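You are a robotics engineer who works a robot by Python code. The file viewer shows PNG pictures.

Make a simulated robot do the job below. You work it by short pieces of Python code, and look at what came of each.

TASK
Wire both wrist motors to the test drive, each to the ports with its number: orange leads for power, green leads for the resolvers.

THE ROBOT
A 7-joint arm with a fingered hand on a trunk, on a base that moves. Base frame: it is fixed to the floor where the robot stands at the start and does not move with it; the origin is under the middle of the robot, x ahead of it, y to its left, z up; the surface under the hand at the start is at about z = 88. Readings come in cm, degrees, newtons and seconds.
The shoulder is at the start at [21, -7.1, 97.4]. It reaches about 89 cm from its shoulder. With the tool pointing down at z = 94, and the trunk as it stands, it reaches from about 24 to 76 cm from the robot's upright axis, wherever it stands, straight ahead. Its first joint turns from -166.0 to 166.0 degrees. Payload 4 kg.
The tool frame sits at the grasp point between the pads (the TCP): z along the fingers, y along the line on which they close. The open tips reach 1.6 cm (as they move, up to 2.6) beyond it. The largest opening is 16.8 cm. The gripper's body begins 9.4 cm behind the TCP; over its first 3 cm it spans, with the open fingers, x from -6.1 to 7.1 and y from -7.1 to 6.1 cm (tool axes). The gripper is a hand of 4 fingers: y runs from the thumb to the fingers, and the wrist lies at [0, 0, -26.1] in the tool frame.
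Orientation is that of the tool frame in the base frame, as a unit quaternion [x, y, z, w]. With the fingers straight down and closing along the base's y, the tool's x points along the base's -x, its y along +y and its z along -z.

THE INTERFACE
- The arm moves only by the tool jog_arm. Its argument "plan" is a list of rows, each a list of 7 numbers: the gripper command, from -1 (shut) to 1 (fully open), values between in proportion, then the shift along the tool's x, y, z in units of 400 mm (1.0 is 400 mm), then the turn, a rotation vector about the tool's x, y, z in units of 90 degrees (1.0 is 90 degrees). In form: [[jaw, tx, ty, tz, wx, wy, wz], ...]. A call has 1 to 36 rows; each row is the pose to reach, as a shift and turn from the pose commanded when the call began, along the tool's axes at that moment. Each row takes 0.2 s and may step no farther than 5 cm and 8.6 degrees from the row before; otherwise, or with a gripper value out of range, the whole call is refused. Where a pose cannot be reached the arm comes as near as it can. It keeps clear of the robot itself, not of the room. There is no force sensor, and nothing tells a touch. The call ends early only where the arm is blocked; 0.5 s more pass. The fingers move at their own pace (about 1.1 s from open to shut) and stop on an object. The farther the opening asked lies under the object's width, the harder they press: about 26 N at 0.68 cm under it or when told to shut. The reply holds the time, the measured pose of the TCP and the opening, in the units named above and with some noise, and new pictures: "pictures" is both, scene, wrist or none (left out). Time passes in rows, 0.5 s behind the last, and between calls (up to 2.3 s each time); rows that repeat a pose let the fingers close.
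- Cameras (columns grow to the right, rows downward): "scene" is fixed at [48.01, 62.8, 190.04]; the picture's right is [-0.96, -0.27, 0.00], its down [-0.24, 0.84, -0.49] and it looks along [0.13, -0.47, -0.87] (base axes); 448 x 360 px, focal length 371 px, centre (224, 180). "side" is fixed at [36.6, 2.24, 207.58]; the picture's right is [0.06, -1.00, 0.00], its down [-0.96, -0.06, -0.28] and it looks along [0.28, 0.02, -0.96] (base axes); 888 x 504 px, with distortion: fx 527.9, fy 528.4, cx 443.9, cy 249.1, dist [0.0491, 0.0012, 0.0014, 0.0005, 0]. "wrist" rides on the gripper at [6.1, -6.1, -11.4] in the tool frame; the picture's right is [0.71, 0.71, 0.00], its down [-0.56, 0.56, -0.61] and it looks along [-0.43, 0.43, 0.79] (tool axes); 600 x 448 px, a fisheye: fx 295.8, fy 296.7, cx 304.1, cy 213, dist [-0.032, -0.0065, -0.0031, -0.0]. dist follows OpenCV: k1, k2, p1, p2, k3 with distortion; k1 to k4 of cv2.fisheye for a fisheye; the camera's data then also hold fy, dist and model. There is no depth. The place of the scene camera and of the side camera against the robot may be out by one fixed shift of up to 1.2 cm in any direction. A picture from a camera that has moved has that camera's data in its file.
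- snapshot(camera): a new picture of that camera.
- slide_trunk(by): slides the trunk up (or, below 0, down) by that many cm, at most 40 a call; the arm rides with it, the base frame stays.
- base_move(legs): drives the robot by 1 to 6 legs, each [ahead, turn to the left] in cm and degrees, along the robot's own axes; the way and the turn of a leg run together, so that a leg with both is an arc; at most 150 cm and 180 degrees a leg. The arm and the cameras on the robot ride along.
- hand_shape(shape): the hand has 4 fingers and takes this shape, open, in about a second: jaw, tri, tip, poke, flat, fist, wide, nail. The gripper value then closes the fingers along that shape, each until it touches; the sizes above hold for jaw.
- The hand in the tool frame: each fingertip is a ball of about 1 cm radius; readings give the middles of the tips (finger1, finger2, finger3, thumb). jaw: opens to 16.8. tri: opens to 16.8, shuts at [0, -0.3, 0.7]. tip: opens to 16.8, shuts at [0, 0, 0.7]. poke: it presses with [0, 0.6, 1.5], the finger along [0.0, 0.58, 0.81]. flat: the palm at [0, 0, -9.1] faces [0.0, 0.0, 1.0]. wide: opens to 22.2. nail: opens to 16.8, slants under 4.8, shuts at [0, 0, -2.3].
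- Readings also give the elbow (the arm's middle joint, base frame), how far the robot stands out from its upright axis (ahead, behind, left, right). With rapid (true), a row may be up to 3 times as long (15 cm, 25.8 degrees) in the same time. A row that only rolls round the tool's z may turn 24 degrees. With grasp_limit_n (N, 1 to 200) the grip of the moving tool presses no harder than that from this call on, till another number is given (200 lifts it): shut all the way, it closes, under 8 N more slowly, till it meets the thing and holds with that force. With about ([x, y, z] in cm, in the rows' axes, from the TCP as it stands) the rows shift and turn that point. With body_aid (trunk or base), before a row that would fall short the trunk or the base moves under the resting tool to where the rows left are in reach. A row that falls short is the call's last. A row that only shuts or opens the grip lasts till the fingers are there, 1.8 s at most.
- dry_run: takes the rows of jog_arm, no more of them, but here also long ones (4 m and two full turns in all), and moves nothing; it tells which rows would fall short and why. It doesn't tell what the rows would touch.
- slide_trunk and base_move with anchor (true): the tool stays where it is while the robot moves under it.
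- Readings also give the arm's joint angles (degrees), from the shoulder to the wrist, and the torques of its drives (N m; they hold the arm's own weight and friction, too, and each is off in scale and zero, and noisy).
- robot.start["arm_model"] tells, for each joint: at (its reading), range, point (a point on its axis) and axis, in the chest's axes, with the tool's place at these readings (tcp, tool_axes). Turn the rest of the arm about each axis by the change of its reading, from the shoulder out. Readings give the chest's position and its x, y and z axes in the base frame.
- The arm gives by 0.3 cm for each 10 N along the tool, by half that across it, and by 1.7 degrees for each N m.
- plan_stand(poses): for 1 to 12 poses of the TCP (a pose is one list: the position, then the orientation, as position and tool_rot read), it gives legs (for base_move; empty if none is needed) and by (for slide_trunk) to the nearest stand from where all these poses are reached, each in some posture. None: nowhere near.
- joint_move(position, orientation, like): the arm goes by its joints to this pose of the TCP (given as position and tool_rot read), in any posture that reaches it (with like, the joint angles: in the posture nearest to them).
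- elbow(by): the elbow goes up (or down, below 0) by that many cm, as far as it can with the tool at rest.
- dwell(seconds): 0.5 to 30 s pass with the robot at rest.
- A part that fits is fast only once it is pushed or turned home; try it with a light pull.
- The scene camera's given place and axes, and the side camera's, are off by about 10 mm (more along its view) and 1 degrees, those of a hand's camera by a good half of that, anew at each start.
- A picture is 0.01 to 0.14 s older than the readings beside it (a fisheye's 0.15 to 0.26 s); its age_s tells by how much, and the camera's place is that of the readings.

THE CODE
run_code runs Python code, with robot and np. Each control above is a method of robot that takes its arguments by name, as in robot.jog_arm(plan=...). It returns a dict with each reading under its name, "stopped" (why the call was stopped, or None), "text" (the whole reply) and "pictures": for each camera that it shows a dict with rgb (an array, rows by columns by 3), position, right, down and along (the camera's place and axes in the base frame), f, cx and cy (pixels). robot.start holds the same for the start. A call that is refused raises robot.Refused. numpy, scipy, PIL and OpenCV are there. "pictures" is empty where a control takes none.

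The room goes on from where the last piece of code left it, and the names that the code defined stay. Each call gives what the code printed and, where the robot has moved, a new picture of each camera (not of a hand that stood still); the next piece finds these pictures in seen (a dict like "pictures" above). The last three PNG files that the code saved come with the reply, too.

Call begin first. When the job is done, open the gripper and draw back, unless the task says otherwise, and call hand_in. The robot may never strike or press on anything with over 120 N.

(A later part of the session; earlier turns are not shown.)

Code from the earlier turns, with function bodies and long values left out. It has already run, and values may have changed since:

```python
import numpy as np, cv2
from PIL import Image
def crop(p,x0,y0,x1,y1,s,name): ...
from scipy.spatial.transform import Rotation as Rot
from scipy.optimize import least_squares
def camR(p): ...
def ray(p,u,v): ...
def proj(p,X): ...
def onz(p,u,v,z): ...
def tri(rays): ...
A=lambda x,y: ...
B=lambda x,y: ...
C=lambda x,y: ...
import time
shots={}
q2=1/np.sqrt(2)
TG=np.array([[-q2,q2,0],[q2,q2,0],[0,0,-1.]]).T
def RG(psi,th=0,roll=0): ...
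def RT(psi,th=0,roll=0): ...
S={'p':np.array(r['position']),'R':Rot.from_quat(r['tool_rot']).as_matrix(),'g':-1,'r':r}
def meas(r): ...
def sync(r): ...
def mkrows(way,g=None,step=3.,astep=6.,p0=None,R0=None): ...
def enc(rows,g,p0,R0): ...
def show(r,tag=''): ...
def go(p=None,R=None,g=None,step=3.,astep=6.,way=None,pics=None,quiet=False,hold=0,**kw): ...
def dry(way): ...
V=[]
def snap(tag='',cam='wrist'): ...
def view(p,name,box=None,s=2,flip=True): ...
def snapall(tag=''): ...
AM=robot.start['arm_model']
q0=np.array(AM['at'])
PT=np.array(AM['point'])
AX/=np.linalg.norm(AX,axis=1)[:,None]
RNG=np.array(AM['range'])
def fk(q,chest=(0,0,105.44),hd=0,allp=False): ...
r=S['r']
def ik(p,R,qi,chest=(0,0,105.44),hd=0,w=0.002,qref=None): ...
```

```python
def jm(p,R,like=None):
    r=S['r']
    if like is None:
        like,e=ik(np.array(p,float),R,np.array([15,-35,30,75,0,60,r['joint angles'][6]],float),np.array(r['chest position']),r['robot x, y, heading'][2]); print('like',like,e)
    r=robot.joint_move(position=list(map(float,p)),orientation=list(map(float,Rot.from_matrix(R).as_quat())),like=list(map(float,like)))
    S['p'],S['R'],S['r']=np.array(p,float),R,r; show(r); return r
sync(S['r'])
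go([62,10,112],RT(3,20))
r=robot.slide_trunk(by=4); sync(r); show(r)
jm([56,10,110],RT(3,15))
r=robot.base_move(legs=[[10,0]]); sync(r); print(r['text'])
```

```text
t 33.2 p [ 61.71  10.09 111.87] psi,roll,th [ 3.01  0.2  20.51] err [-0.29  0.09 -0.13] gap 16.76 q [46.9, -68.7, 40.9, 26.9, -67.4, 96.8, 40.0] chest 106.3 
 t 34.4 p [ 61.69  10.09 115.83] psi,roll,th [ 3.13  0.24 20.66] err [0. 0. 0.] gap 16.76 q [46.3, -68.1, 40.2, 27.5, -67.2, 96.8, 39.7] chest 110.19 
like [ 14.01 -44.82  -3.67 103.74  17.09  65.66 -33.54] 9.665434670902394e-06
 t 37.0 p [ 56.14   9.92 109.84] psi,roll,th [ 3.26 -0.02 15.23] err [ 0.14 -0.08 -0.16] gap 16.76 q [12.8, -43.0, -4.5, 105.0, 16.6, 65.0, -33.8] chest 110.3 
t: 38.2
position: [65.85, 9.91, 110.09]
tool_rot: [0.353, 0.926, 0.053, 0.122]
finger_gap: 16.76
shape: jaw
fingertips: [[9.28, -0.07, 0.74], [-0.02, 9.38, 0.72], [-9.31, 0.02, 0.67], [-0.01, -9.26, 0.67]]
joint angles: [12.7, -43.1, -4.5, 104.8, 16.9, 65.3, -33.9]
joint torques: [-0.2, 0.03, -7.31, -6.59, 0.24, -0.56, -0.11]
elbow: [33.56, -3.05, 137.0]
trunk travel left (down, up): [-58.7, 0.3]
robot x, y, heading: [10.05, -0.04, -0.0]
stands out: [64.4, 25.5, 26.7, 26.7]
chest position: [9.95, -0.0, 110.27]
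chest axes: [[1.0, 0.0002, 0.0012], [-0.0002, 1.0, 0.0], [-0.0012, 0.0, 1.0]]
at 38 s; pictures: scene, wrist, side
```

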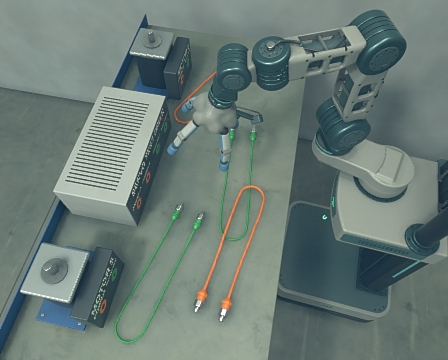

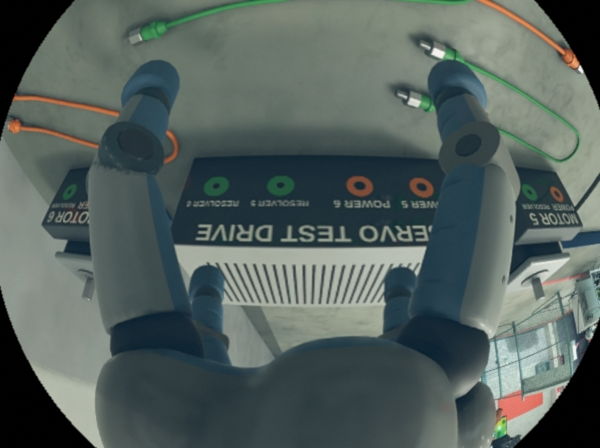

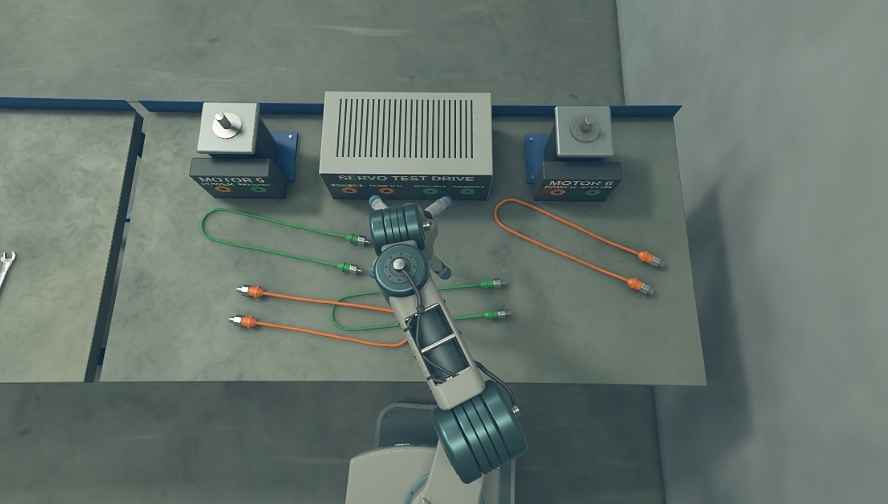

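```python
r=robot.dwell(seconds=1); sync(r); show(r)
r=robot.dwell(seconds=.5); show(r)
r=robot.dwell(seconds=.5); show(r); sync(r)
n0=len(V)
poses=[([68,13,104],RT(3,25)),([70,22,99],RT(3,20)),([70,12,98],RT(3,12)),([70,3,98],RT(3,20)),([66,3,102],RT(30,20)),([66,22,102],RT(-25,20)),
([66,12,102],RT(3,20,20)),([66,14,102],RT(3,20,-20)),([60,13,100],RT(3,35)),([68,-14,102],RT(-15,20)),([66,36,102],RT(25,20))]
for p,R in poses:
    t=dry([(p,R)])
    if not t.startswith('every'): print(p,t[:150]); continue
    go(p,R); snapall('cal')
W=[v for v in V[n0:] if v['cam']=='wrist']
ims=[view(v,None,None,.66) for v in W]
while len(ims)%3: ims.append(ims[0]*0)
Image.fromarray(np.vstack([np.hstack(ims[i:i+3]) for i in range(0,len(ims),3)])).save('a.png')
```

```text
t 39.2 p [ 65.96  10.09 109.97] psi,roll,th [ 3.24 -0.17 15.29] err [0. 0. 0.] gap 16.76 q [12.7, -43.1, -4.5, 104.9, 16.9, 65.2, -33.9] chest 110.27 
 t 39.7 p [ 65.97  10.09 109.97] psi,roll,th [ 3.24 -0.17 15.29] err [0.01 0.   0.  ] gap 16.76 q [12.7, -43.1, -4.5, 104.9, 16.9, 65.2, -33.9] chest 110.27 
 t 40.2 p [ 65.97  10.09 109.97] psi,roll,th [ 3.24 -0.17 15.29] err [0.01 0.   0.  ] gap 16.76 q [12.7, -43.1, -4.5, 104.9, 16.9, 65.2, -33.9] chest 110.27 
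 t 41.5 p [ 68.01  12.95 104.  ] psi,roll,th [ 3.11 -0.04 25.02] err [ 0.01 -0.05  0.  ] gap 16.76 q [10.7, -47.3, -3.6, 119.2, 18.3, 41.7, -26.3] chest 110.27 
 t 43.2 p [70.03 21.86 99.16] psi,roll,th [ 2.78  0.11 19.94] err [ 0.03 -0.14  0.16] gap 16.76 q [1.9, -42.7, 13.6, 107.0, 16.4, 42.2, -19.8] chest 110.27 
 t 45.0 p [70.08 11.95 98.  ] psi,roll,th [ 2.91 -0.02 11.93] err [ 0.08 -0.05  0.  ] gap 16.76 q [11.4, -37.4, 12.7, 108.2, 6.9, 48.0, -27.4] chest 110.27 
 t 46.8 p [69.99  2.85 98.15] psi,roll,th [ 2.93  0.39 19.84] err [-0.01 -0.15  0.15] gap 16.76 q [21.4, -38.6, 4.0, 121.2, 5.6, 35.3, -34.7] chest 110.27 
 t 48.7 p [ 65.98   2.94 102.13] psi,roll,th [29.87  0.22 20.18] err [-0.02 -0.06  0.13] gap 16.76 q [29.9, -41.1, -4.2, 122.0, -8.8, 42.6, -56.5] chest 110.27 
 t 51.7 p [ 65.95  21.75 102.09] psi,roll,th [-25.24   0.05  19.87] err [-0.05 -0.25  0.09] gap 16.76 q [-6.9, -42.8, 10.6, 105.5, 33.6, 53.7, 0.9] chest 110.2 
 t 54.1 p [ 66.13  11.9  101.92] psi,roll,th [ 2.47 20.37 19.96] err [ 0.13 -0.1  -0.08] gap 16.76 q [25.2, -41.8, -2.9, 124.3, -16.1, 32.7, -15.6] chest 110.25 
 t 56.4 p [ 65.97  13.91 102.09] psi,roll,th [  3.1  -19.81  19.45] err [-0.03 -0.09  0.09] gap 16.76 q [-3.0, -47.4, 7.8, 113.3, 45.7, 49.7, -39.0] chest 110.25 
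 t 58.4 p [ 60.02  12.97 100.11] psi,roll,th [ 2.88  0.09 34.81] err [ 0.02 -0.03  0.11] gap 16.76 q [7.3, -67.9, -18.2, 148.0, 32.4, 25.6, -7.9] chest 110.24 
 t 61.4 p [ 67.85 -14.31 101.99] psi,roll,th [-15.02   0.2   19.72] err [-0.15 -0.31 -0.01] gap 16.76 q [47.4, -49.4, 3.2, 113.7, 7.6, 43.9, -34.0] chest 110.33 
 t 66.0 p [ 66.18  35.9  101.9 ] psi,roll,th [24.89  0.02 19.68] err [ 0.18 -0.1  -0.1 ] gap 16.76 q [3.9, -59.2, 24.4, 85.4, 16.2, 51.9, -28.7] chest 110.33
at 67 s; pictures: scene, wrist, side, a.png
```

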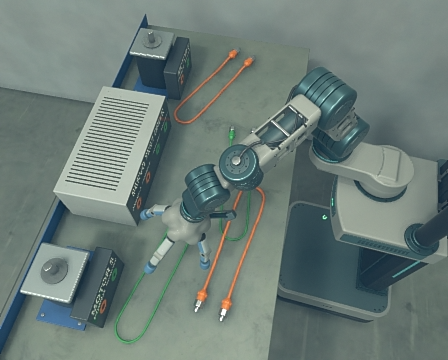

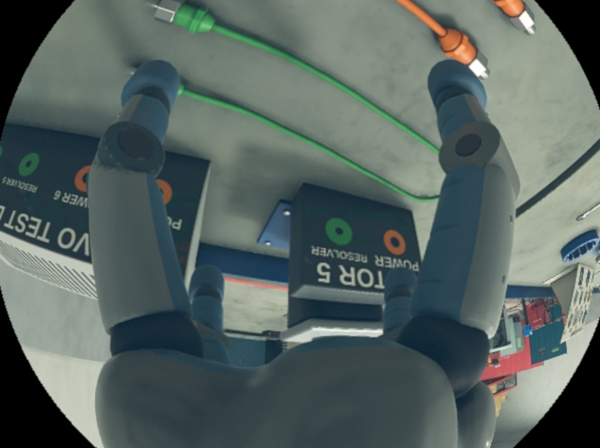

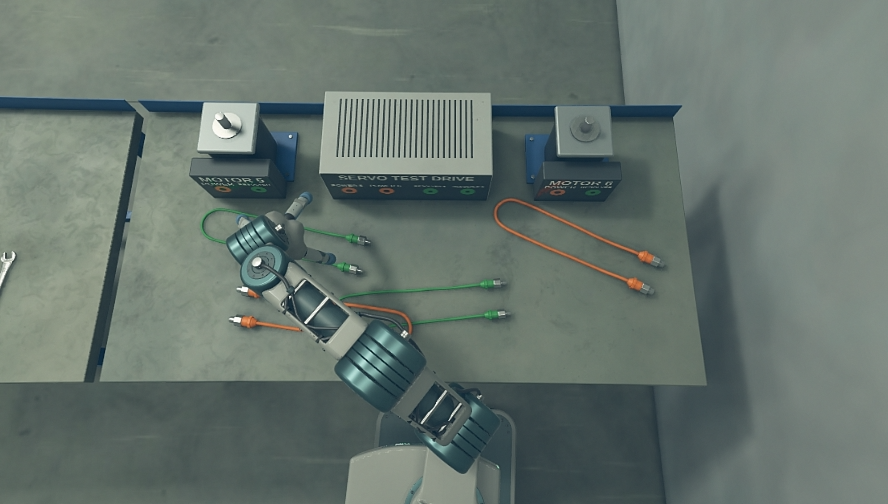

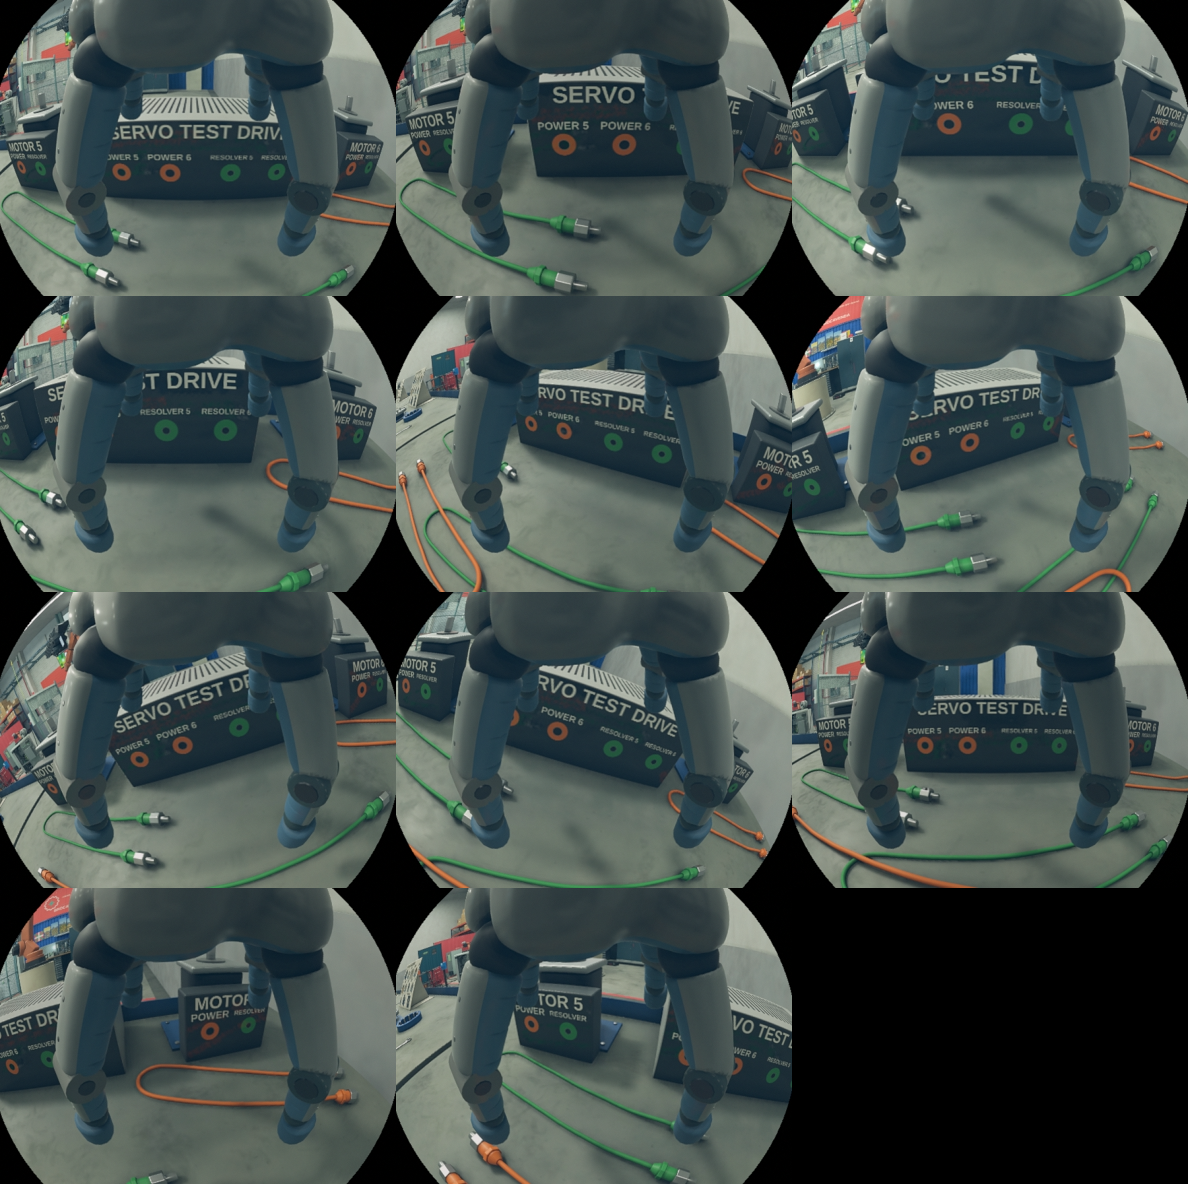

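```python
from scipy import ndimage as ndi
def colmap(im,col):
    f=im.astype(float); R_,G_,B_=f[...,0],f[...,1],f[...,2]
    return (R_-B_) if col=='o' else (G_-(R_+B_)/2)
def ring(p,uv,col,rad=25,dbg=False):
    u,v=int(round(uv[0])),int(round(uv[1])); H,Wd=p['rgb'].shape[:2]
    if not(rad<u<Wd-rad and rad<v<H-rad): return None
    m=colmap(p['rgb'][v-rad:v+rad+1,u-rad:u+rad+1],col)
    hi=np.percentile(m,98.5); lo=np.percentile(m,30)
    if hi-lo<(50 if col=='o' else 22): return None
    s=6; M=cv2.resize(m,None,fx=s,fy=s,interpolation=cv2.INTER_CUBIC)>(hi+lo)/2
    cs,h=cv2.findContours(M.astype(np.uint8),cv2.RETR_CCOMP,cv2.CHAIN_APPROX_NONE)
    best=None
    for c,hh in zip(cs,h[0]):
        if hh[3]!=-1 or hh[2]==-1 or len(c)<40: continue
        e=cv2.fitEllipse(c); a=cv2.contourArea(c); ae=np.pi*e[1][0]*e[1][1]/4
        t=np.radians(e[2]); d=(c[:,0]-e[0])@np.array([[np.cos(t),-np.sin(t)],[np.sin(t),np.cos(t)]])
        rr=np.hypot(d[:,0]/e[1][0]*2,d[:,1]/e[1][1]*2); res=np.std(rr)*np.mean(e[1])/2/s
        if res>0.3: continue
        cc=np.array([(e[0][0]+.5)/s-.5+u-rad,(e[0][1]+.5)/s-.5+v-rad])
        dd=np.linalg.norm(cc-uv)
        if best is None or dd<best[0]: best=(dd,cc,np.array(e[1])/s,res)
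    return best
PORT={'m5p':[80.5,54.5,95.5],'m5r':[80.8,46.5,95.5],'dp5':[82,26.5,95.5],'dp6':[82.4,18,95.5],'dr5':[83,8,95.5],'dr6':[83.5,-.2,95.5],'m6p':[84.8,-20.5,95.5],'m6r':[85.2,-28.4,95.5]}
PORT={k:np.array(v) for k,v in PORT.items()}
COL={k:('o' if 'p' in k else 'g') for k in PORT}
v=V[n0]; Rc0=v['tR'].T@camR(v); pc0=v['tR'].T@(v['position']-v['tp']); print(Rc0,pc0)
W=[v for v in V[n0:] if v['cam']=='wrist']
pc0=np.mean([v['tR'].T@(v['position']-v['tp']) for v in W],0); Rc0=Rot.from_matrix([v['tR'].T@camR(v) for v in W]).mean().as_matrix(); print(pc0,np.std([v['tR'].T@(v['position']-v['tp']) for v in W],0))
def detect(W,he=None,rad=28):
    obs=[]
    for v in W:
        for k,X in PORT.items():
            b=ring(v,proj(v if he is None else cam(v),X),COL[k],rad)
            if b is not None: obs.append((v,k,b[1],b[2]))
    return obs
obs=detect(W); print(len(obs))
for k in PORT:
    o=[x for x in obs if x[1]==k]
    if len(o)>1:
        X,e=tri([ray(x[0],*x[2]) for x in o]); print(k,len(o),X,np.round(e,2)); PORT[k]=X
```

```text
[[ 0.7  -0.56 -0.43]
 [ 0.71  0.56  0.43]
 [-0.   -0.61  0.79]] [  6.    -6.15 -11.67]
[  6.07  -6.11 -11.52] [0.09 0.1  0.09]
33
m5p 5 [79.56 54.6  94.04] [0.13 0.21 0.04 0.16 0.2 ]
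m5r 4 [80.2  46.7  93.93] [0.1  0.08 0.18 0.21]
dp5 4 [80.87 25.97 94.11] [0.2  0.14 0.04 0.12]
dp6 5 [81.55 17.69 93.97] [0.21 0.15 0.06 0.05 0.06]
dr5 4 [82.5   7.74 93.76] [0.1  0.09 0.09 0.13]
dr6 3 [82.83 -0.59 93.8 ] [0.11 0.06 0.16]
m6p 4 [ 84.86 -21.65  93.17] [0.05 0.26 0.26 0.11]
m6r 4 [ 85.57 -29.82  93.13] [0.15 0.04 0.31 0.15]
at 67 s; pictures: none, as the robot has not moved
```

```python
def ring(p,uv,col,rad=25,maxres=.45):
    u,v=int(round(uv[0])),int(round(uv[1])); H,Wd=p['rgb'].shape[:2]
    if not(rad<u<Wd-rad and rad<v<H-rad): return None
    im=p['rgb'][v-rad:v+rad+1,u-rad:u+rad+1].astype(float)
    m=colmap(im,col)
    hi=np.percentile(m,98.5); lo=np.percentile(m,30)
    if hi-lo<(40 if col=='o' else 16): return None
    s=6; M=cv2.resize(m,None,fx=s,fy=s,interpolation=cv2.INTER_CUBIC)>(hi+lo)/2
    cs,h=cv2.findContours(M.astype(np.uint8),cv2.RETR_CCOMP,cv2.CHAIN_APPROX_NONE)
    best=None
    for c,hh in zip(cs,h[0]):
        if hh[3]!=-1 or len(c)<80: continue
        e=cv2.fitEllipse(c)
        t=np.radians(e[2]); d=(c[:,0]-e[0])@np.array([[np.cos(t),-np.sin(t)],[np.sin(t),np.cos(t)]])
        rr=np.hypot(d[:,0]/e[1][0]*2,d[:,1]/e[1][1]*2); res=np.std(rr)*np.mean(e[1])/2/s
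        if res>maxres: continue
        cc=np.array([(e[0][0]+.5)/s-.5+u-rad,(e[0][1]+.5)/s-.5+v-rad])
        dd=np.linalg.norm(cc-uv)
        if best is None or dd<best[0]: best=(dd,cc,np.array(e[1])/s,res)
    return best
W=[v for v in V[n0:] if v['cam']=='wrist']
obs=detect(W); print(len(obs))
pc0=np.array([6.1,-6.1,-11.4])
def tpose(v,src):
    if src=='cmd': return v['cmd']
    if src=='read': return v['tp'],v['tR']
    R=camR(v)@Rc0.T; return v['position']-R@pc0,R
for v in W: print(tpose(v,'snap')[0]-v['cmd'][0],v['tp']-v['cmd'][0],np.degrees(Rot.from_matrix(tpose(v,'snap')[1]@v['cmd'][1].T).as_rotvec()),np.degrees(Rot.from_matrix(v['tR']@v['cmd'][1].T).as_rotvec()))
def mkcam(v,p,R,he):
    c={k:v[k] for k in('f','fy','cx','cy','dist','model','rgb')}
    Rc=R@Rot.from_rotvec(he[3:6]).as_matrix()@Rc0
    c['position']=p+R@(pc0+he[:3]); c['right'],c['down'],c['along']=Rc.T
    return c
keys=list(PORT)
for src in('cmd','read','snap'):
    def f(x):
        o=[]
        for v,k,uv,_ in obs:
            i=keys.index(k); o+=list(proj(mkcam(v,*tpose(v,src),x),x[6+3*i:9+3*i])-uv)
        return np.r_[o,x[:3]/.5,x[3:6]/.01]
    s=least_squares(f,np.r_[np.zeros(6),np.concatenate([PORT[k] for k in keys])],loss='soft_l1')
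    print(src,np.sqrt(np.mean(s.fun[:-6]**2)),s.x[:3],np.degrees(s.x[3:6])); print(s.x[6:].reshape(-1,3).T)
```

```text
48
[-0.09 -0.22  0.26] [ 0.   -0.09  0.02] [ 0.    0.07 -0.02] [-0.04 -0.02  0.11]
[-0.01 -0.34  0.26] [ 0.06 -0.14  0.15] [ 0.11 -0.   -0.07] [ 0.05 -0.05 -0.13]
[-0.08 -0.25  0.11] [ 0.07 -0.09  0.01] [ 0.12  0.02 -0.17] [ 0.04 -0.08 -0.08]
[ 0.   -0.06  0.25] [-0.12 -0.03  0.06] [ 0.21  0.26 -0.1 ] [ 0.27  0.22 -0.08]
[-0.2  -0.04  0.17] [ 0.   -0.05  0.09] [ 0.32 -0.15 -0.27] [ 0.19 -0.12 -0.39]
[ 0.02 -0.04  0.08] [-0.11 -0.05  0.05] [-0.03  0.17 -0.19] [ 0.05  0.25 -0.17]
[ 0.13 -0.14  0.04] [ 0.12 -0.09 -0.07] [ 0.1   0.06 -0.42] [ 0.18  0.26 -0.46]
[ 0.06 -0.11  0.17] [-0.14 -0.14  0.09] [ 0.09  0.27 -0.03] [ 0.13  0.42 -0.08]
[-0.02 -0.07  0.13] [ 0.02 -0.05  0.13] [ 0.06  0.14 -0.03] [ 0.04  0.09 -0.14]
[-0.21 -0.32  0.17] [-0.15 -0.29  0.  ] [ 0.2   0.12 -0.18] [ 0.25 -0.04 -0.01]
[ 0.04 -0.08  0.13] [ 0.17 -0.13 -0.06] [-0.18  0.35 -0.06] [-0.12  0.29 -0.11]
cmd 0.45215305909503994 [ 0.3  -0.23 -0.68] [-0.01 -0.55  0.12]
[[ 79.23  79.68  81.06  81.64  82.29  82.82  83.96  84.45]
 [ 54.55  46.52  26.21  17.73   7.71  -0.8  -21.12 -29.17]
 [ 94.35  94.43  94.24  94.22  94.2   94.16  94.2   94.17]]
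read 0.44994658031372836 [ 0.44 -0.06 -0.45] [ 0.06 -0.61  0.12]
[[ 79.24  79.7   81.14  81.64  82.18  82.7   84.26  84.56]
 [ 54.31  46.48  26.23  17.76   7.8   -0.68 -21.35 -29.32]
 [ 94.27  94.22  94.13  94.11  94.1   94.06  93.83  93.88]]
snap 0.5005297275862871 [ 0.7  -0.13 -0.39] [ 0.22 -0.98  0.37]
[[ 79.75  79.94  81.12  81.51  82.05  82.56  83.51  84.24]
 [ 54.82  46.56  26.09  17.58   7.63  -0.84 -21.34 -29.53]
 [ 93.9   94.01  94.07  94.12  94.13  94.12  94.16  94.06]]
at 67 s; pictures: none, as the robot has not moved
```

```python
n1=len(V)
def tour(poses,tag):
    out=[]
    for p,R in poses:
        t=dry([(p,R)])
        if not t.startswith('every'): print(p,t[:150]); continue
        go(p,R,quiet=True); out.append(snapall(tag)[0])
    return out
def sheet(W,name,box=None,s=.66,n=3):
    ims=[view(v,None,box,s) for v in W]
    while len(ims)%n: ims.append(ims[0]*0)
    Image.fromarray(np.vstack([np.hstack(ims[i:i+n]) for i in range(0,len(ims),n)])).save(name)
W1=tour([([58,46,100],RT(0,0)),([57.5,47,92.5],RT(0,0)),([57.5,47,93],RT(45,0)),([57.5,47,93],RT(90,0)),([57.5,47,95],RT(90,15)),([57.5,47,93],RT(130,0))],'oA')
go([58,46,100],RT(60,0),quiet=True)
W2=tour([([66,25,100],RT(0,0)),([64,25,92.5],RT(0,0)),([64,25,93],RT(-50,0)),([64,25,93],RT(-97,0)),([64,25,95],RT(-97,15)),([64,25,93],RT(-140,0))],'gA')
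go([64,25,100],RT(-60,0))
sheet(W1,'a.png',(190,90,420,300),1.8); sheet(W2,'b.png',(190,90,420,300),1.8)
```

```text
t 100.8 p [ 64.11  24.8  100.18] psi,roll,th [-59.95  -0.26  -0.2 ] err [ 0.11 -0.2   0.18] gap 16.76 q [14.3, -56.1, 26.5, 82.3, -0.7, 71.3, 57.5] chest 110.13
at 101 s; pictures: scene, wrist, side, a.png, b.png
```

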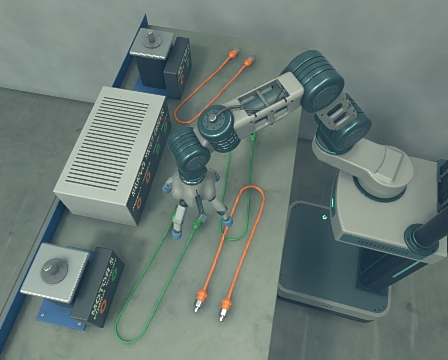

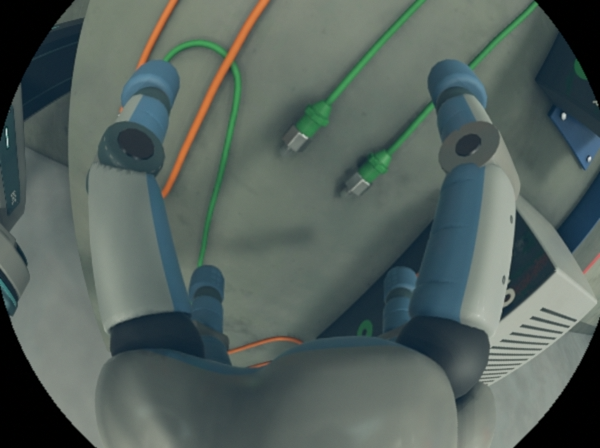

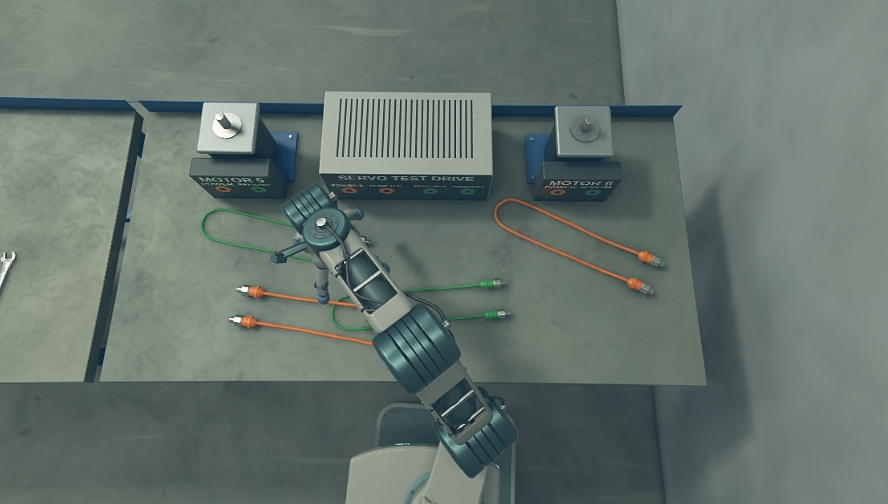

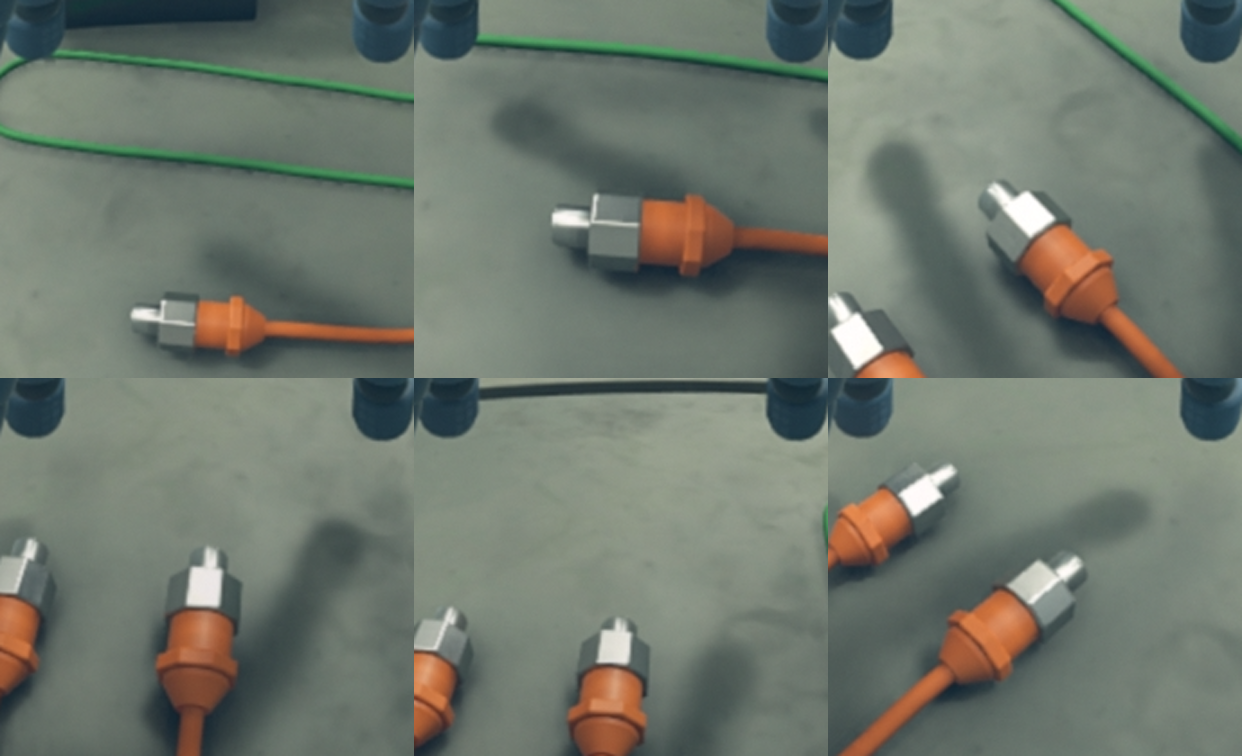

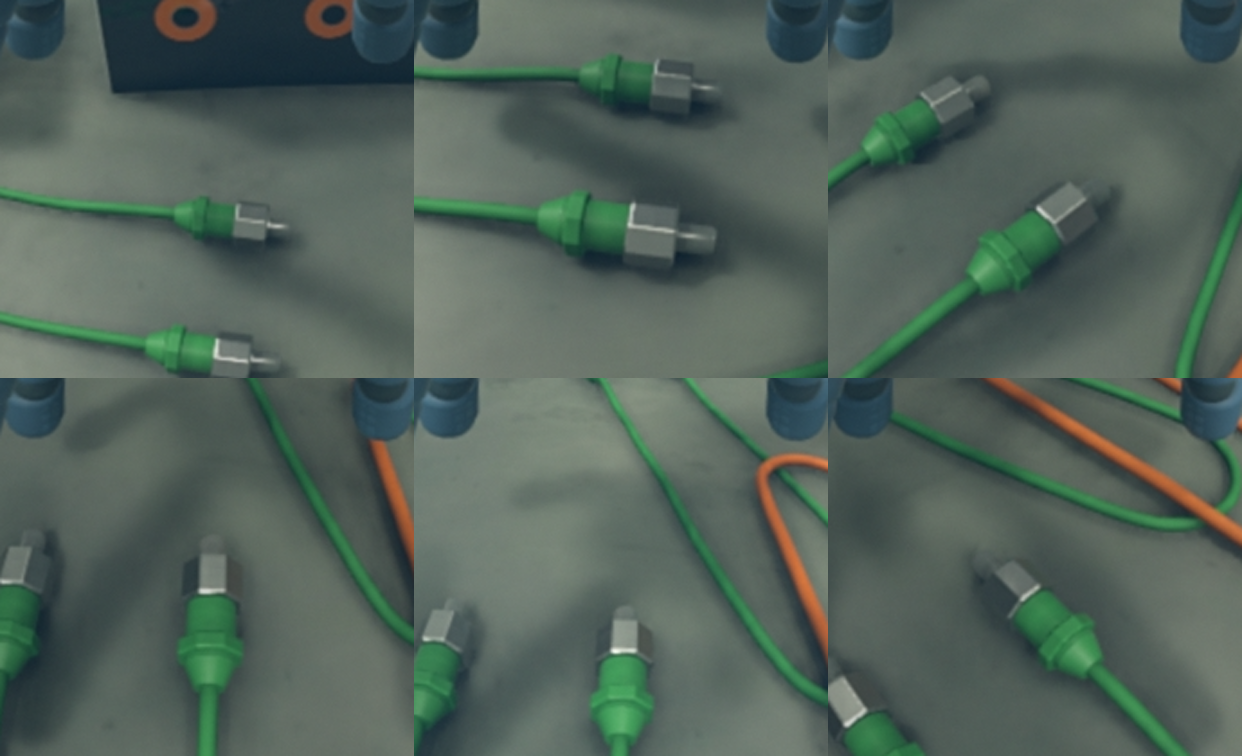

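```python
HE=np.array([.35,-.15,-.55,0,-.01,.002])
def pose_of(v):
    ps=[tpose(v,s) for s in('cmd','read','snap')]
    if np.linalg.norm(ps[0][0]-ps[1][0])>.45: ps=ps[1:]
    return np.mean([p[0] for p in ps],0),Rot.from_matrix([p[1] for p in ps]).mean().as_matrix()
def cam(v,he=None): return mkcam(v,*pose_of(v),HE if he is None else he)
# plug frame: origin at the nut's front, x along the pin. dims: pinL,nutL,waistL,colL,coneL, rpin,rnut,rbody,rcol,rcone0,rcone1,rcable
DIM={'o':np.array([1.2,1.55,1.45,.5,1.1,.67,1.27,1.04,1.33,1.04,.45,.34]),'g':np.array([1.2,1.55,1.45,.5,1.1,.44,1.07,.85,1.12,.85,.35,.25])}
def parts(d,cab=0.8):
    s=np.r_[d[0],0,-np.cumsum(d[1:5])]
    return [(s[0],s[1],d[5],d[5],12),(s[1],s[2],d[6],d[6],6),(s[2],s[3],d[7],d[7],12),(s[3],s[4],d[8],d[8],6),(s[4],s[5],d[9],d[10],12),(s[5],s[5]-cab,d[11],d[11],12)]
def facets(c,p,R,d,cab=.8):
    cl=R.T@(c['position']-p); out=[]
    ps=parts(d,cab); order=sorted(range(len(ps)),key=lambda i:-abs((ps[i][0]+ps[i][1])/2-cl[0]))
    ax=R[:,0]; a0=0
    for i in order:
        x0,x1,r0,r1,n=ps[i]
        m=n if n==6 else 24
        a=np.arange(m)*2*np.pi/m+(0 if n==6 else np.arctan2(cl[2],cl[1]))
        F=np.c_[np.full(m,x0),r0*np.cos(a),r0*np.sin(a)]; Bk=np.c_[np.full(m,x1),r1*np.cos(a),r1*np.sin(a)]
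        uf=proj(c,F@R.T+p); ub=proj(c,Bk@R.T+p)
        for j in range(m):
            k=(j+1)%m; nrm=np.cross(Bk[j]-F[j],F[k]-F[j]); 
            if nrm@(cl-F[j])>0: out.append(((i,j if n==6 else j//3),np.array([uf[j],uf[k],ub[k],ub[j]])))
        if cl[0]>x0: out.append(((i,'f'),uf))
        if cl[0]<x1: out.append(((i,'b'),ub))
    return out
def raster(fs,box,s=6):
    x0,y0,x1,y1=box; L=np.zeros(((y1-y0)*s,(x1-x0)*s),np.uint8); ids={}
    for k,u in fs:
        l=ids.setdefault(k,len(ids)+1)
        cv2.fillConvexPoly(L,np.round((((u-[x0,y0])+.5)*s-.5)*16).astype(np.int32),l,shift=4)
    return L,ids
def overlay(c,fsl,box,s=5,flip=True,extra=()):
    x0,y0,x1,y1=box
    im=cv2.resize(c['rgb'][y0:y1,x0:x1],None,fx=s,fy=s,interpolation=cv2.INTER_CUBIC).copy()
    for fs in fsl:
        L,ids=raster([((k[0],k[1] if k[0] in(1,3) else 0),u) for k,u in fs],box,s)
        e=(L!=np.roll(L,1,0))|(L!=np.roll(L,1,1)); im[e]=(im[e]*.35+np.array([255,0,255])*.65)
    for u in extra:
        u=np.atleast_2d(u); pts=np.round(((u-[x0,y0])+.5)*s-.5).astype(np.int32)
        if len(u)==1: cv2.circle(im,tuple(map(int,pts[0])),2,(255,255,0),-1)
        else: cv2.polylines(im,[pts],False,(255,255,0),1)
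    return np.ascontiguousarray(im[::-1,::-1] if flip else im)
def RP(yaw,pitch=0,roll=0): return Rot.from_euler('ZYX',[yaw,-pitch,roll],degrees=True).as_matrix()
def grid(ims,name,n=3):
    ims=list(ims)
    while len(ims)%n: ims.append(ims[0]*0)
    Image.fromarray(np.vstack([np.hstack(ims[i:i+n]) for i in range(0,len(ims),n)])).save(name)
def fl(X,Y,box=(190,90,420,300),s=1.8,n=3):
    w=(box[2]-box[0])*s;h=(box[3]-box[1])*s
    return box[2]-.5-(X%w+.5)/s, box[3]-.5-(Y%h+.5)/s
for Wx,cl in((W1,[[(266,328),(735,237),(1105,312),(191,710),None,(945,669)],[(132,316),(552,226),(993,190),(209,555),(619,627),(1075,565)]]),
             (W2,[[(146,347),(538,214),(975,281),(209,689),(621,738),(1094,668)],[(279,364),(716,240),(1100,193),(211,542),(625,613),(984,560)]])):
    o=[]
    for c_ in cl:
        X,e=tri([ray(cam(v),*fl(*u)) for v,u in zip(Wx,c_) if u]); print(X,np.round(e,2)); o.append(X)
    print(np.linalg.norm(o[1]-o[0]),np.degrees(np.arctan2(*(o[1]-o[0])[[1,0]])))
```

```text
[56.95 43.34 89.77] [0.04 0.11 0.03 0.07 0.03]
[57.58 49.24 89.54] [0.07 0.14 0.15 0.03 0.08 0.05]
5.941250977501384 83.9251748033952
[64.37 27.65 89.5 ] [0.11 0.09 0.07 0.01 0.03 0.06]
[63.48 21.88 89.26] [0.07 0.13 0.22 0.1  0.07 0.15]
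5.8437992889626225 -98.7742691696713
at 101 s; pictures: none, as the robot has not moved
```

```python
def fingermask(im):
    f=cv2.GaussianBlur(im.astype(np.float32),(0,0),.7)
    return (f[...,2]-f[...,0]>17)&(f[...,2]-f[...,1]>4)
class PF:
    def __init__(s,v,c,p,R,d,occ=None,cab=.8,band=3):
        s.v=v;s.cab=cab; fs=facets(c,p,R,d,cab); U=np.vstack([u for k,u in fs]); H,Wd=v['rgb'].shape[:2]
        lo=np.floor(U.min(0)).astype(int)-8; hi=np.ceil(U.max(0)).astype(int)+8
        s.box=b=(max(lo[0],0),max(lo[1],0),min(hi[0],Wd),min(hi[1],H))
        L,ids=raster(fs,b,1); m=ndi.binary_dilation(L>0,iterations=band)
        e=proj(c,p+R@np.array([-d[1:5].sum()-cab,0,0]))-b[:2]
        yy,xx=np.mgrid[:m.shape[0],:m.shape[1]]
        rc=d[11]*c['f']/np.linalg.norm(p-c['position'])
        m&=np.hypot(xx-e[0],yy-e[1])>rc+band+2
        if occ is not None: m&=~occ[b[1]:b[3],b[0]:b[2]]
        s.m=m; s.I=v['rgb'][b[1]:b[3],b[0]:b[2]][m].astype(float)
        x=(xx[m]-xx[m].mean())/30;y=(yy[m]-yy[m].mean())/30
        s.B=np.array([x**i*y**j for i in range(4) for j in range(4-i)]).T
    def res(s,c,p,R,d):
        L,ids=raster(facets(c,p,R,d,s.cab),s.box,6); h,w=s.m.shape; n=len(ids)+1
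        if not hasattr(s,'idx'): s.idx=(np.arange(h*6)[:,None]//6*w+np.arange(w*6)[None]//6).ravel()
        Wt=np.bincount(s.idx*n+L.ravel(),minlength=h*w*n).reshape(h,w,n).astype(np.float32)/36
        Wt=cv2.GaussianBlur(Wt,(0,0),.8)[s.m]
        A_=np.c_[Wt[:,1:],Wt[:,:1]*s.B]
        co=np.linalg.solve(A_.T@A_+1e-3*np.eye(A_.shape[1]),A_.T@s.I)
        r_=(A_@co-s.I)
        r_=np.c_[r_.mean(1)*.7,(r_[:,0]-r_[:,2])*.7,(r_[:,1]-(r_[:,0]+r_[:,2])/2)].ravel()/8
        return np.sign(r_)*np.sqrt(2*(np.sqrt(1+r_**2)-1))
def gn(f,x,h,it=12,verb=False):
    x=np.array(x,float); r0=f(x); lam=1e-3
    for k in range(it):
        J=np.array([(f(x+np.eye(len(x))[i]*h[i])-f(x-np.eye(len(x))[i]*h[i]))/2 for i in range(len(x))]).T
        H=J.T@J; g=J.T@r0; dx=-np.linalg.solve(H+lam*np.diag(np.diag(H))+1e-9*np.eye(len(x)),g)
        best=None
        for a in(.5,1,2,3.5):
            r1=f(x+a*dx*h)
            if best is None or r1@r1<best[0]: best=(r1@r1,a,r1)
        if best[0]>r0@r0-.0005*(r0@r0):
            if best[0]<r0@r0: x=x+best[1]*dx*h; r0=best[2]
            break
        x=x+best[1]*dx*h; r0=best[2]
        if verb: print(k,np.sqrt(np.mean(r0**2)))
    return x,np.sqrt(np.mean(r0**2))
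t0=time.time()
FIT={}
for col,Wx,x0 in(('o',W1[:4]+W1[5:],[57.45,48.0,89.6,84,0,0]),('g',W2[1:],[63.66,23.05,89.35,-98.8,0,0])):
    n=len(Wx); x=np.r_[x0,DIM[col],np.zeros(2*n)]; cs=[cam(v) for v in Wx]
    def cc(i,x):
        c=dict(cs[i]); c['cx']=c['cx']+x[18+2*i]; c['cy']=c['cy']+x[19+2*i]; return c
    for rep in range(2):
        pf=[PF(v,cc(i,x),x[:3],RP(*x[3:6]),x[6:18]) for i,v in enumerate(Wx)]
        for i in range(n):
            y,e=gn(lambda y:pf[i].res(cc(i,np.r_[x[:18+2*i],y,x[20+2*i:]]),x[:3],RP(*x[3:6]),x[6:18]),x[18+2*i:20+2*i],np.array([.4,.4])); x[18+2*i:20+2*i]=y
        y,e=gn(lambda y:np.concatenate([pf[i].res(cc(i,x),x[:3],RP(*y[:3]),y[3:]) for i in range(n)]),x[3:18],np.r_[.6,.6,2,np.full(12,.03)],it=4); x[3:18]=y
    print(col,e,x[:6],x[6:18],x[18:],time.time()-t0); FIT[col]=(x,Wx); DIM[col]=x[6:18].copy()
    grid([overlay(cc(i,x),[facets(cc(i,x),x[:3],RP(*x[3:6]),x[6:18])],(240,90,360,210),4) for i in range(1,n)],col+'.png',2)
```

```text
o 0.6286007301258718 [57.45 48.   89.6  84.49 -2.68  3.21] [1.31 1.58 1.38 0.56 1.05 0.42 1.15 0.97 1.24 1.14 0.46 0.35] [-1.09  0.21 -1.89 -1.24 -1.53 -0.27 -0.12 -0.73  0.87 -0.04] 25.050540447235107
g 0.43387459019780056 [ 63.66  23.05  89.35 -99.27  -0.3   -0.8 ] [1.35 1.53 1.43 0.64 0.92 0.46 0.94 0.77 1.04 0.78 0.45 0.31] [ 2.43  1.07  1.85 -1.04  0.01 -0.91  0.54 -1.4  -2.29 -1.11] 50.720043897628784
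at 101 s; pictures: o.png, g.png
```

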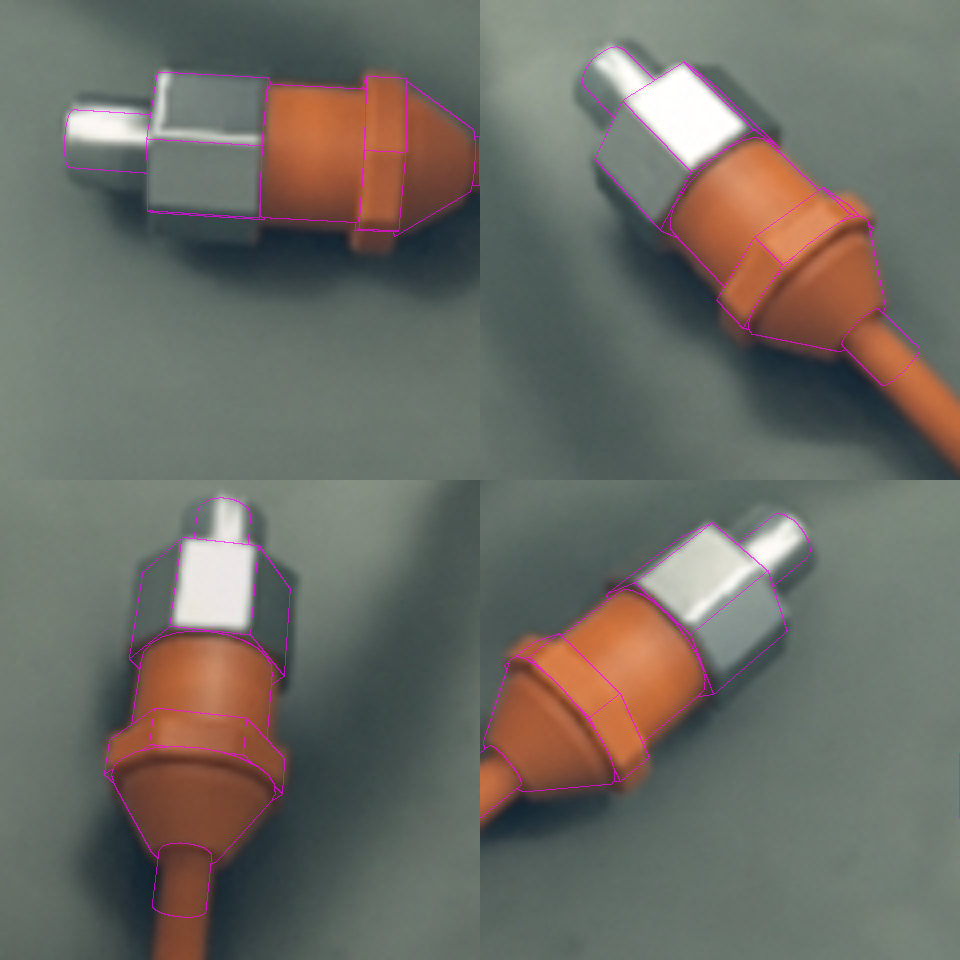

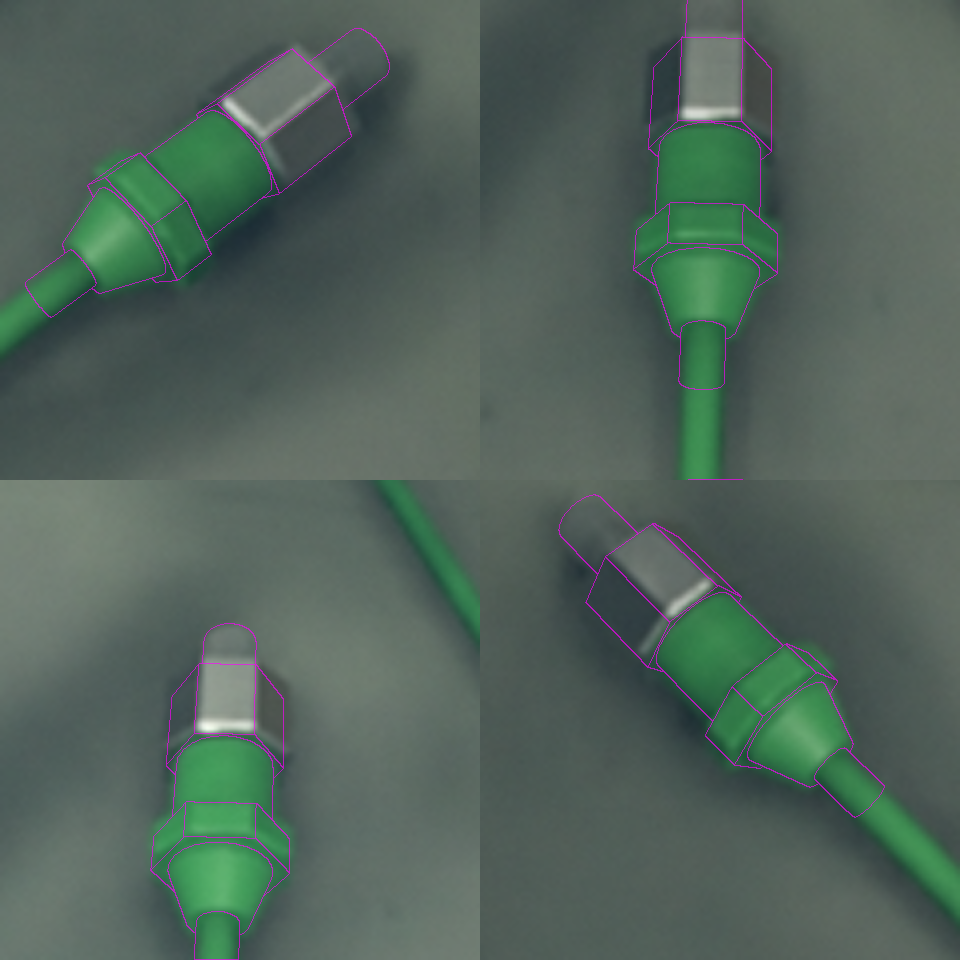

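```python
def parts(d,cab=0.8):
    s=np.r_[d[0],0,-np.cumsum(d[1:5])]
    return [(s[0],s[1],d[5],d[5],12),(s[1],s[2],d[6],d[6],8),(s[2],s[3],d[7],d[7],12),(s[3],s[4],d[8],d[8],8),(s[4],s[5],d[9],d[10],12),(s[5],s[5]-cab,d[11],d[11],12)]
def facets(c,p,R,d,cab=.8):
    cl=R.T@(c['position']-p); out=[]
    ps=parts(d,cab); order=sorted(range(len(ps)),key=lambda i:-abs((ps[i][0]+ps[i][1])/2-cl[0]))
    for i in order:
        x0,x1,r0,r1,n=ps[i]
        m=n if n==8 else 24
        a=np.arange(m)*2*np.pi/m+(np.pi/8 if n==8 else np.arctan2(cl[2],cl[1]))
        F=np.c_[np.full(m,x0),r0*np.cos(a),r0*np.sin(a)]; Bk=np.c_[np.full(m,x1),r1*np.cos(a),r1*np.sin(a)]
        u=proj(c,np.vstack([F,Bk])@R.T+p); uf,ub=u[:m],u[m:]
        vis=(np.cross(Bk-F,np.roll(F,-1,0)-F)*(cl-F)).sum(1)>0
        for j in np.nonzero(vis)[0]:
            k=(j+1)%m; out.append(((i,j if n==8 else j//2),np.array([uf[j],uf[k],ub[k],ub[j]])))
        if cl[0]>x0: out.append(((i,'f'),uf))
        if cl[0]<x1: out.append(((i,'b'),ub))
    return out
DIM={'o':np.array([1.25,1.55,1.45,.5,1.1,.67,1.27,1.04,1.35,1.12,.45,.35]),'g':np.array([1.25,1.55,1.45,.5,1.1,.45,1.05,.8,1.12,.85,.4,.28])}
ims=[]
for col,Wx,x0 in(('o',W1[:4]+W1[5:],[57.45,48.0,89.6,84,-1,0]),('g',W2[1:],[63.66,23.05,89.35,-98.8,-1,0])):
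    n=len(Wx); x=np.r_[x0,DIM[col],np.zeros(2*n)]; cs=[cam(v) for v in Wx]
    for rep in range(2):
        pf=[PF(v,cc(i,x),x[:3],RP(*x[3:6]),x[6:18],band=4) for i,v in enumerate(Wx)]
        for i in range(n):
            y,e=gn(lambda y:pf[i].res(cc(i,np.r_[x[:18+2*i],y,x[20+2*i:]]),x[:3],RP(*x[3:6]),x[6:18]),x[18+2*i:20+2*i],np.array([.4,.4])); x[18+2*i:20+2*i]=y
        y,e=gn(lambda y:np.concatenate([pf[i].res(cc(i,x),x[:3],RP(*y[:3]),y[3:]) for i in range(n)]),x[3:18],np.r_[.6,.6,2,np.full(12,.03)],it=4); x[3:18]=y
    print(col,e,x[:6],x[6:18],x[18:]); FIT[col]=(x,Wx)
    ims+=[overlay(cc(i,x),[facets(cc(i,x),x[:3],RP(*x[3:6]),x[6:18])],(240,95,360,215),3) for i in ((1,2,3) if col=='o' else (0,1,2))]
grid(ims,'a.png')
```

```text
o 0.4662630756869175 [57.45 48.   89.6  84.25 -0.87 -0.18] [1.3  1.55 1.41 0.53 1.01 0.54 1.33 1.04 1.32 1.13 0.55 0.41] [-1.14  0.   -2.06 -1.61 -1.99 -1.28 -0.92 -2.09  0.89 -1.12]
g 0.3660714386682509 [ 63.66  23.05  89.35 -99.16   0.55   0.95] [1.34 1.53 1.43 0.59 0.94 0.44 1.1  0.88 1.1  0.92 0.5  0.35] [ 2.32  0.48  1.74 -1.73  0.27 -1.7   0.66 -2.28 -2.04 -2.03]
at 101 s; pictures: a.png
```

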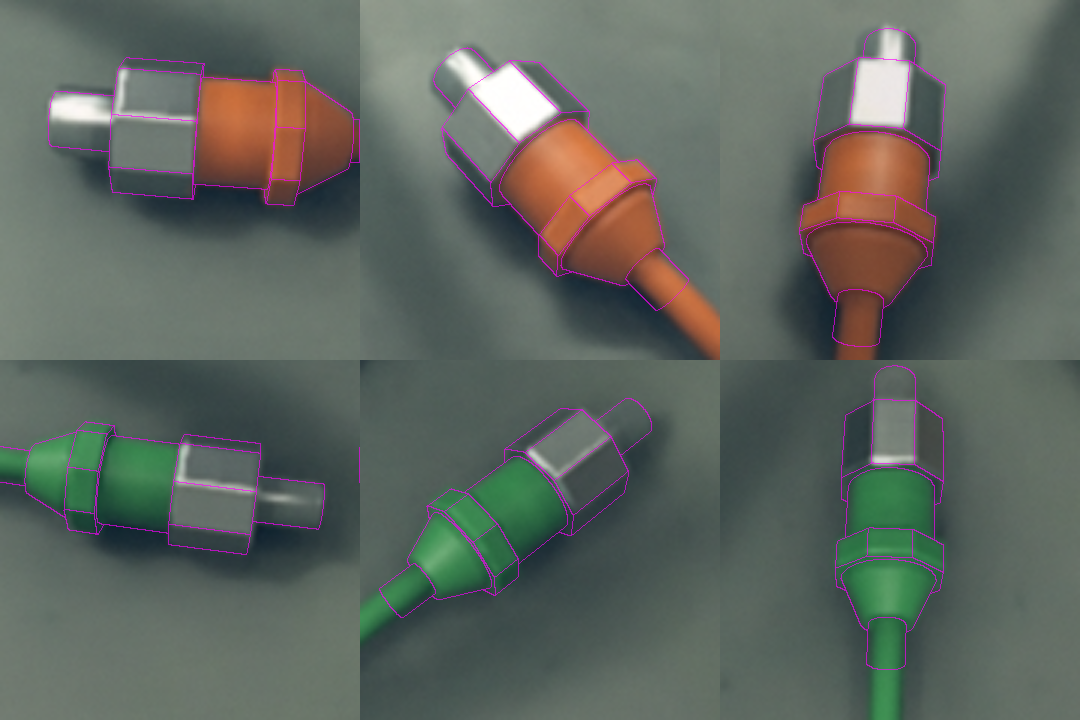

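```python
DIM={'o':np.array([1.28,1.55,1.42,.53,1.0,.66,1.33,1.04,1.32,1.13,.55,.40]),'g':np.array([1.3,1.53,1.43,.57,.95,.45,1.1,.87,1.1,.92,.5,.34])}
obs=detect([v for v in V[n0:] if v['cam']=='wrist'])
OB=[(v,k,uv) for v,k,uv,_ in obs]
PTS={k:X.copy() for k,X in PORT.items()}
for col,(x,Wx) in FIT.items():
    cs=[cam(v) for v in Wx]; X=x[:3]+RP(*x[3:6])@np.array([-2,0,0]); PTS[col]=X
    for i,v in enumerate(Wx): OB.append((v,col,proj(cc(i,x),X)))
def BA(OB,PTS,he0,sp=.07,sr=.1,su=.3):
    keys=list(PTS); vs={v['i']:v for v,_,_ in OB}; vi=list(vs); ps={i:pose_of(vs[i]) for i in vi}; nk=len(keys)
    by={i:[(keys.index(k),uv) for v,k,uv in OB if v['i']==i] for i in vi}
    def f(x):
        X=x[6:6+3*nk].reshape(-1,3); D=x[6+3*nk:].reshape(-1,6); o=[]
        for j,i in enumerate(vi):
            c=mkcam(vs[i],ps[i][0]+D[j,:3],Rot.from_rotvec(np.radians(D[j,3:])).as_matrix()@ps[i][1],x[:6])
            o.append((np.atleast_2d(proj(c,X[[a for a,b in by[i]]]))-np.array([b for a,b in by[i]])).ravel()/su)
        z=X[:8,2]
        return np.r_[np.concatenate(o),D[:,:3].ravel()/sp,D[:,3:].ravel()/sr,x[:3]/.5,x[3:6]/.01,(z-z.mean())/.03]
    s=least_squares(f,np.r_[he0,np.concatenate([PTS[k] for k in keys]),np.zeros(6*len(vi))],loss='soft_l1',max_nfev=15)
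    C_=np.linalg.inv(s.jac.T@s.jac)
    print('rms px',su*np.sqrt(np.mean(s.fun[:2*len(OB)]**2)),'he',s.x[:3],np.degrees(s.x[3:6]),'sd',np.sqrt(np.diag(C_)[:3]),np.degrees(np.sqrt(np.diag(C_)[3:6])),'pose dev',s.x[6+3*nk:].reshape(-1,6).std(0))
    return s.x[:6],dict(zip(keys,s.x[6:6+3*nk].reshape(-1,3)))
HE,PTS=BA(OB,PTS,HE)
for k,X in PTS.items(): print(k,X)
for k in PORT: PORT[k]=PTS[k]
def circ(c,X,r):
    d=X-c['position']; d/=np.linalg.norm(d); a=np.cross(d,[.3,.5,.8]); a/=np.linalg.norm(a); b=np.cross(d,a); t=np.linspace(0,2*np.pi,50)
    return proj(c,X+r*(np.outer(np.cos(t),a)+np.outer(np.sin(t),b)))
def toolcam(v): return mkcam(v,np.zeros(3),np.eye(3),HE)
v=W2[1]; c=toolcam(v)
a=overlay(c,[],(80,40,530,380),2.5.__int__()+0,extra=[circ(c,t,1) for t in v['tips']])
v=shots['jaw',-0.75]['wrist']; c=toolcam(v)
b=overlay(c,[],(160,120,450,345),3,extra=[circ(c,np.array(t),1) for t in [[1.79,-0.03,0.59],[0.05,1.78,0.59],[-1.87,0.01,0.66],[-0.01,-1.88,0.62]]])
Image.fromarray(a).save('a.png');Image.fromarray(b).save('b.png')
```

```text
rms px 1.2396632393813485 he [ 0.3  -0.11 -0.51] [ 0.23 -0.31  0.11] sd [0.09 0.09 0.16] [0.15 0.16 0.15] pose dev [0.01 0.01 0.01 0.   0.   0.  ]
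m5p [79.54 54.61 94.03]
m5r [80.19 46.71 93.92]
dp5 [80.87 25.99 94.12]
dp6 [81.55 17.69 93.99]
dr5 [82.5   7.73 93.78]
dr6 [82.82 -0.61 93.81]
m6p [ 84.86 -21.65  93.19]
m6r [ 85.57 -29.83  93.15]
o [57.24 45.97 89.62]
g [63.99 25.06 89.31]
at 101 s; pictures: a.png, b.png
```

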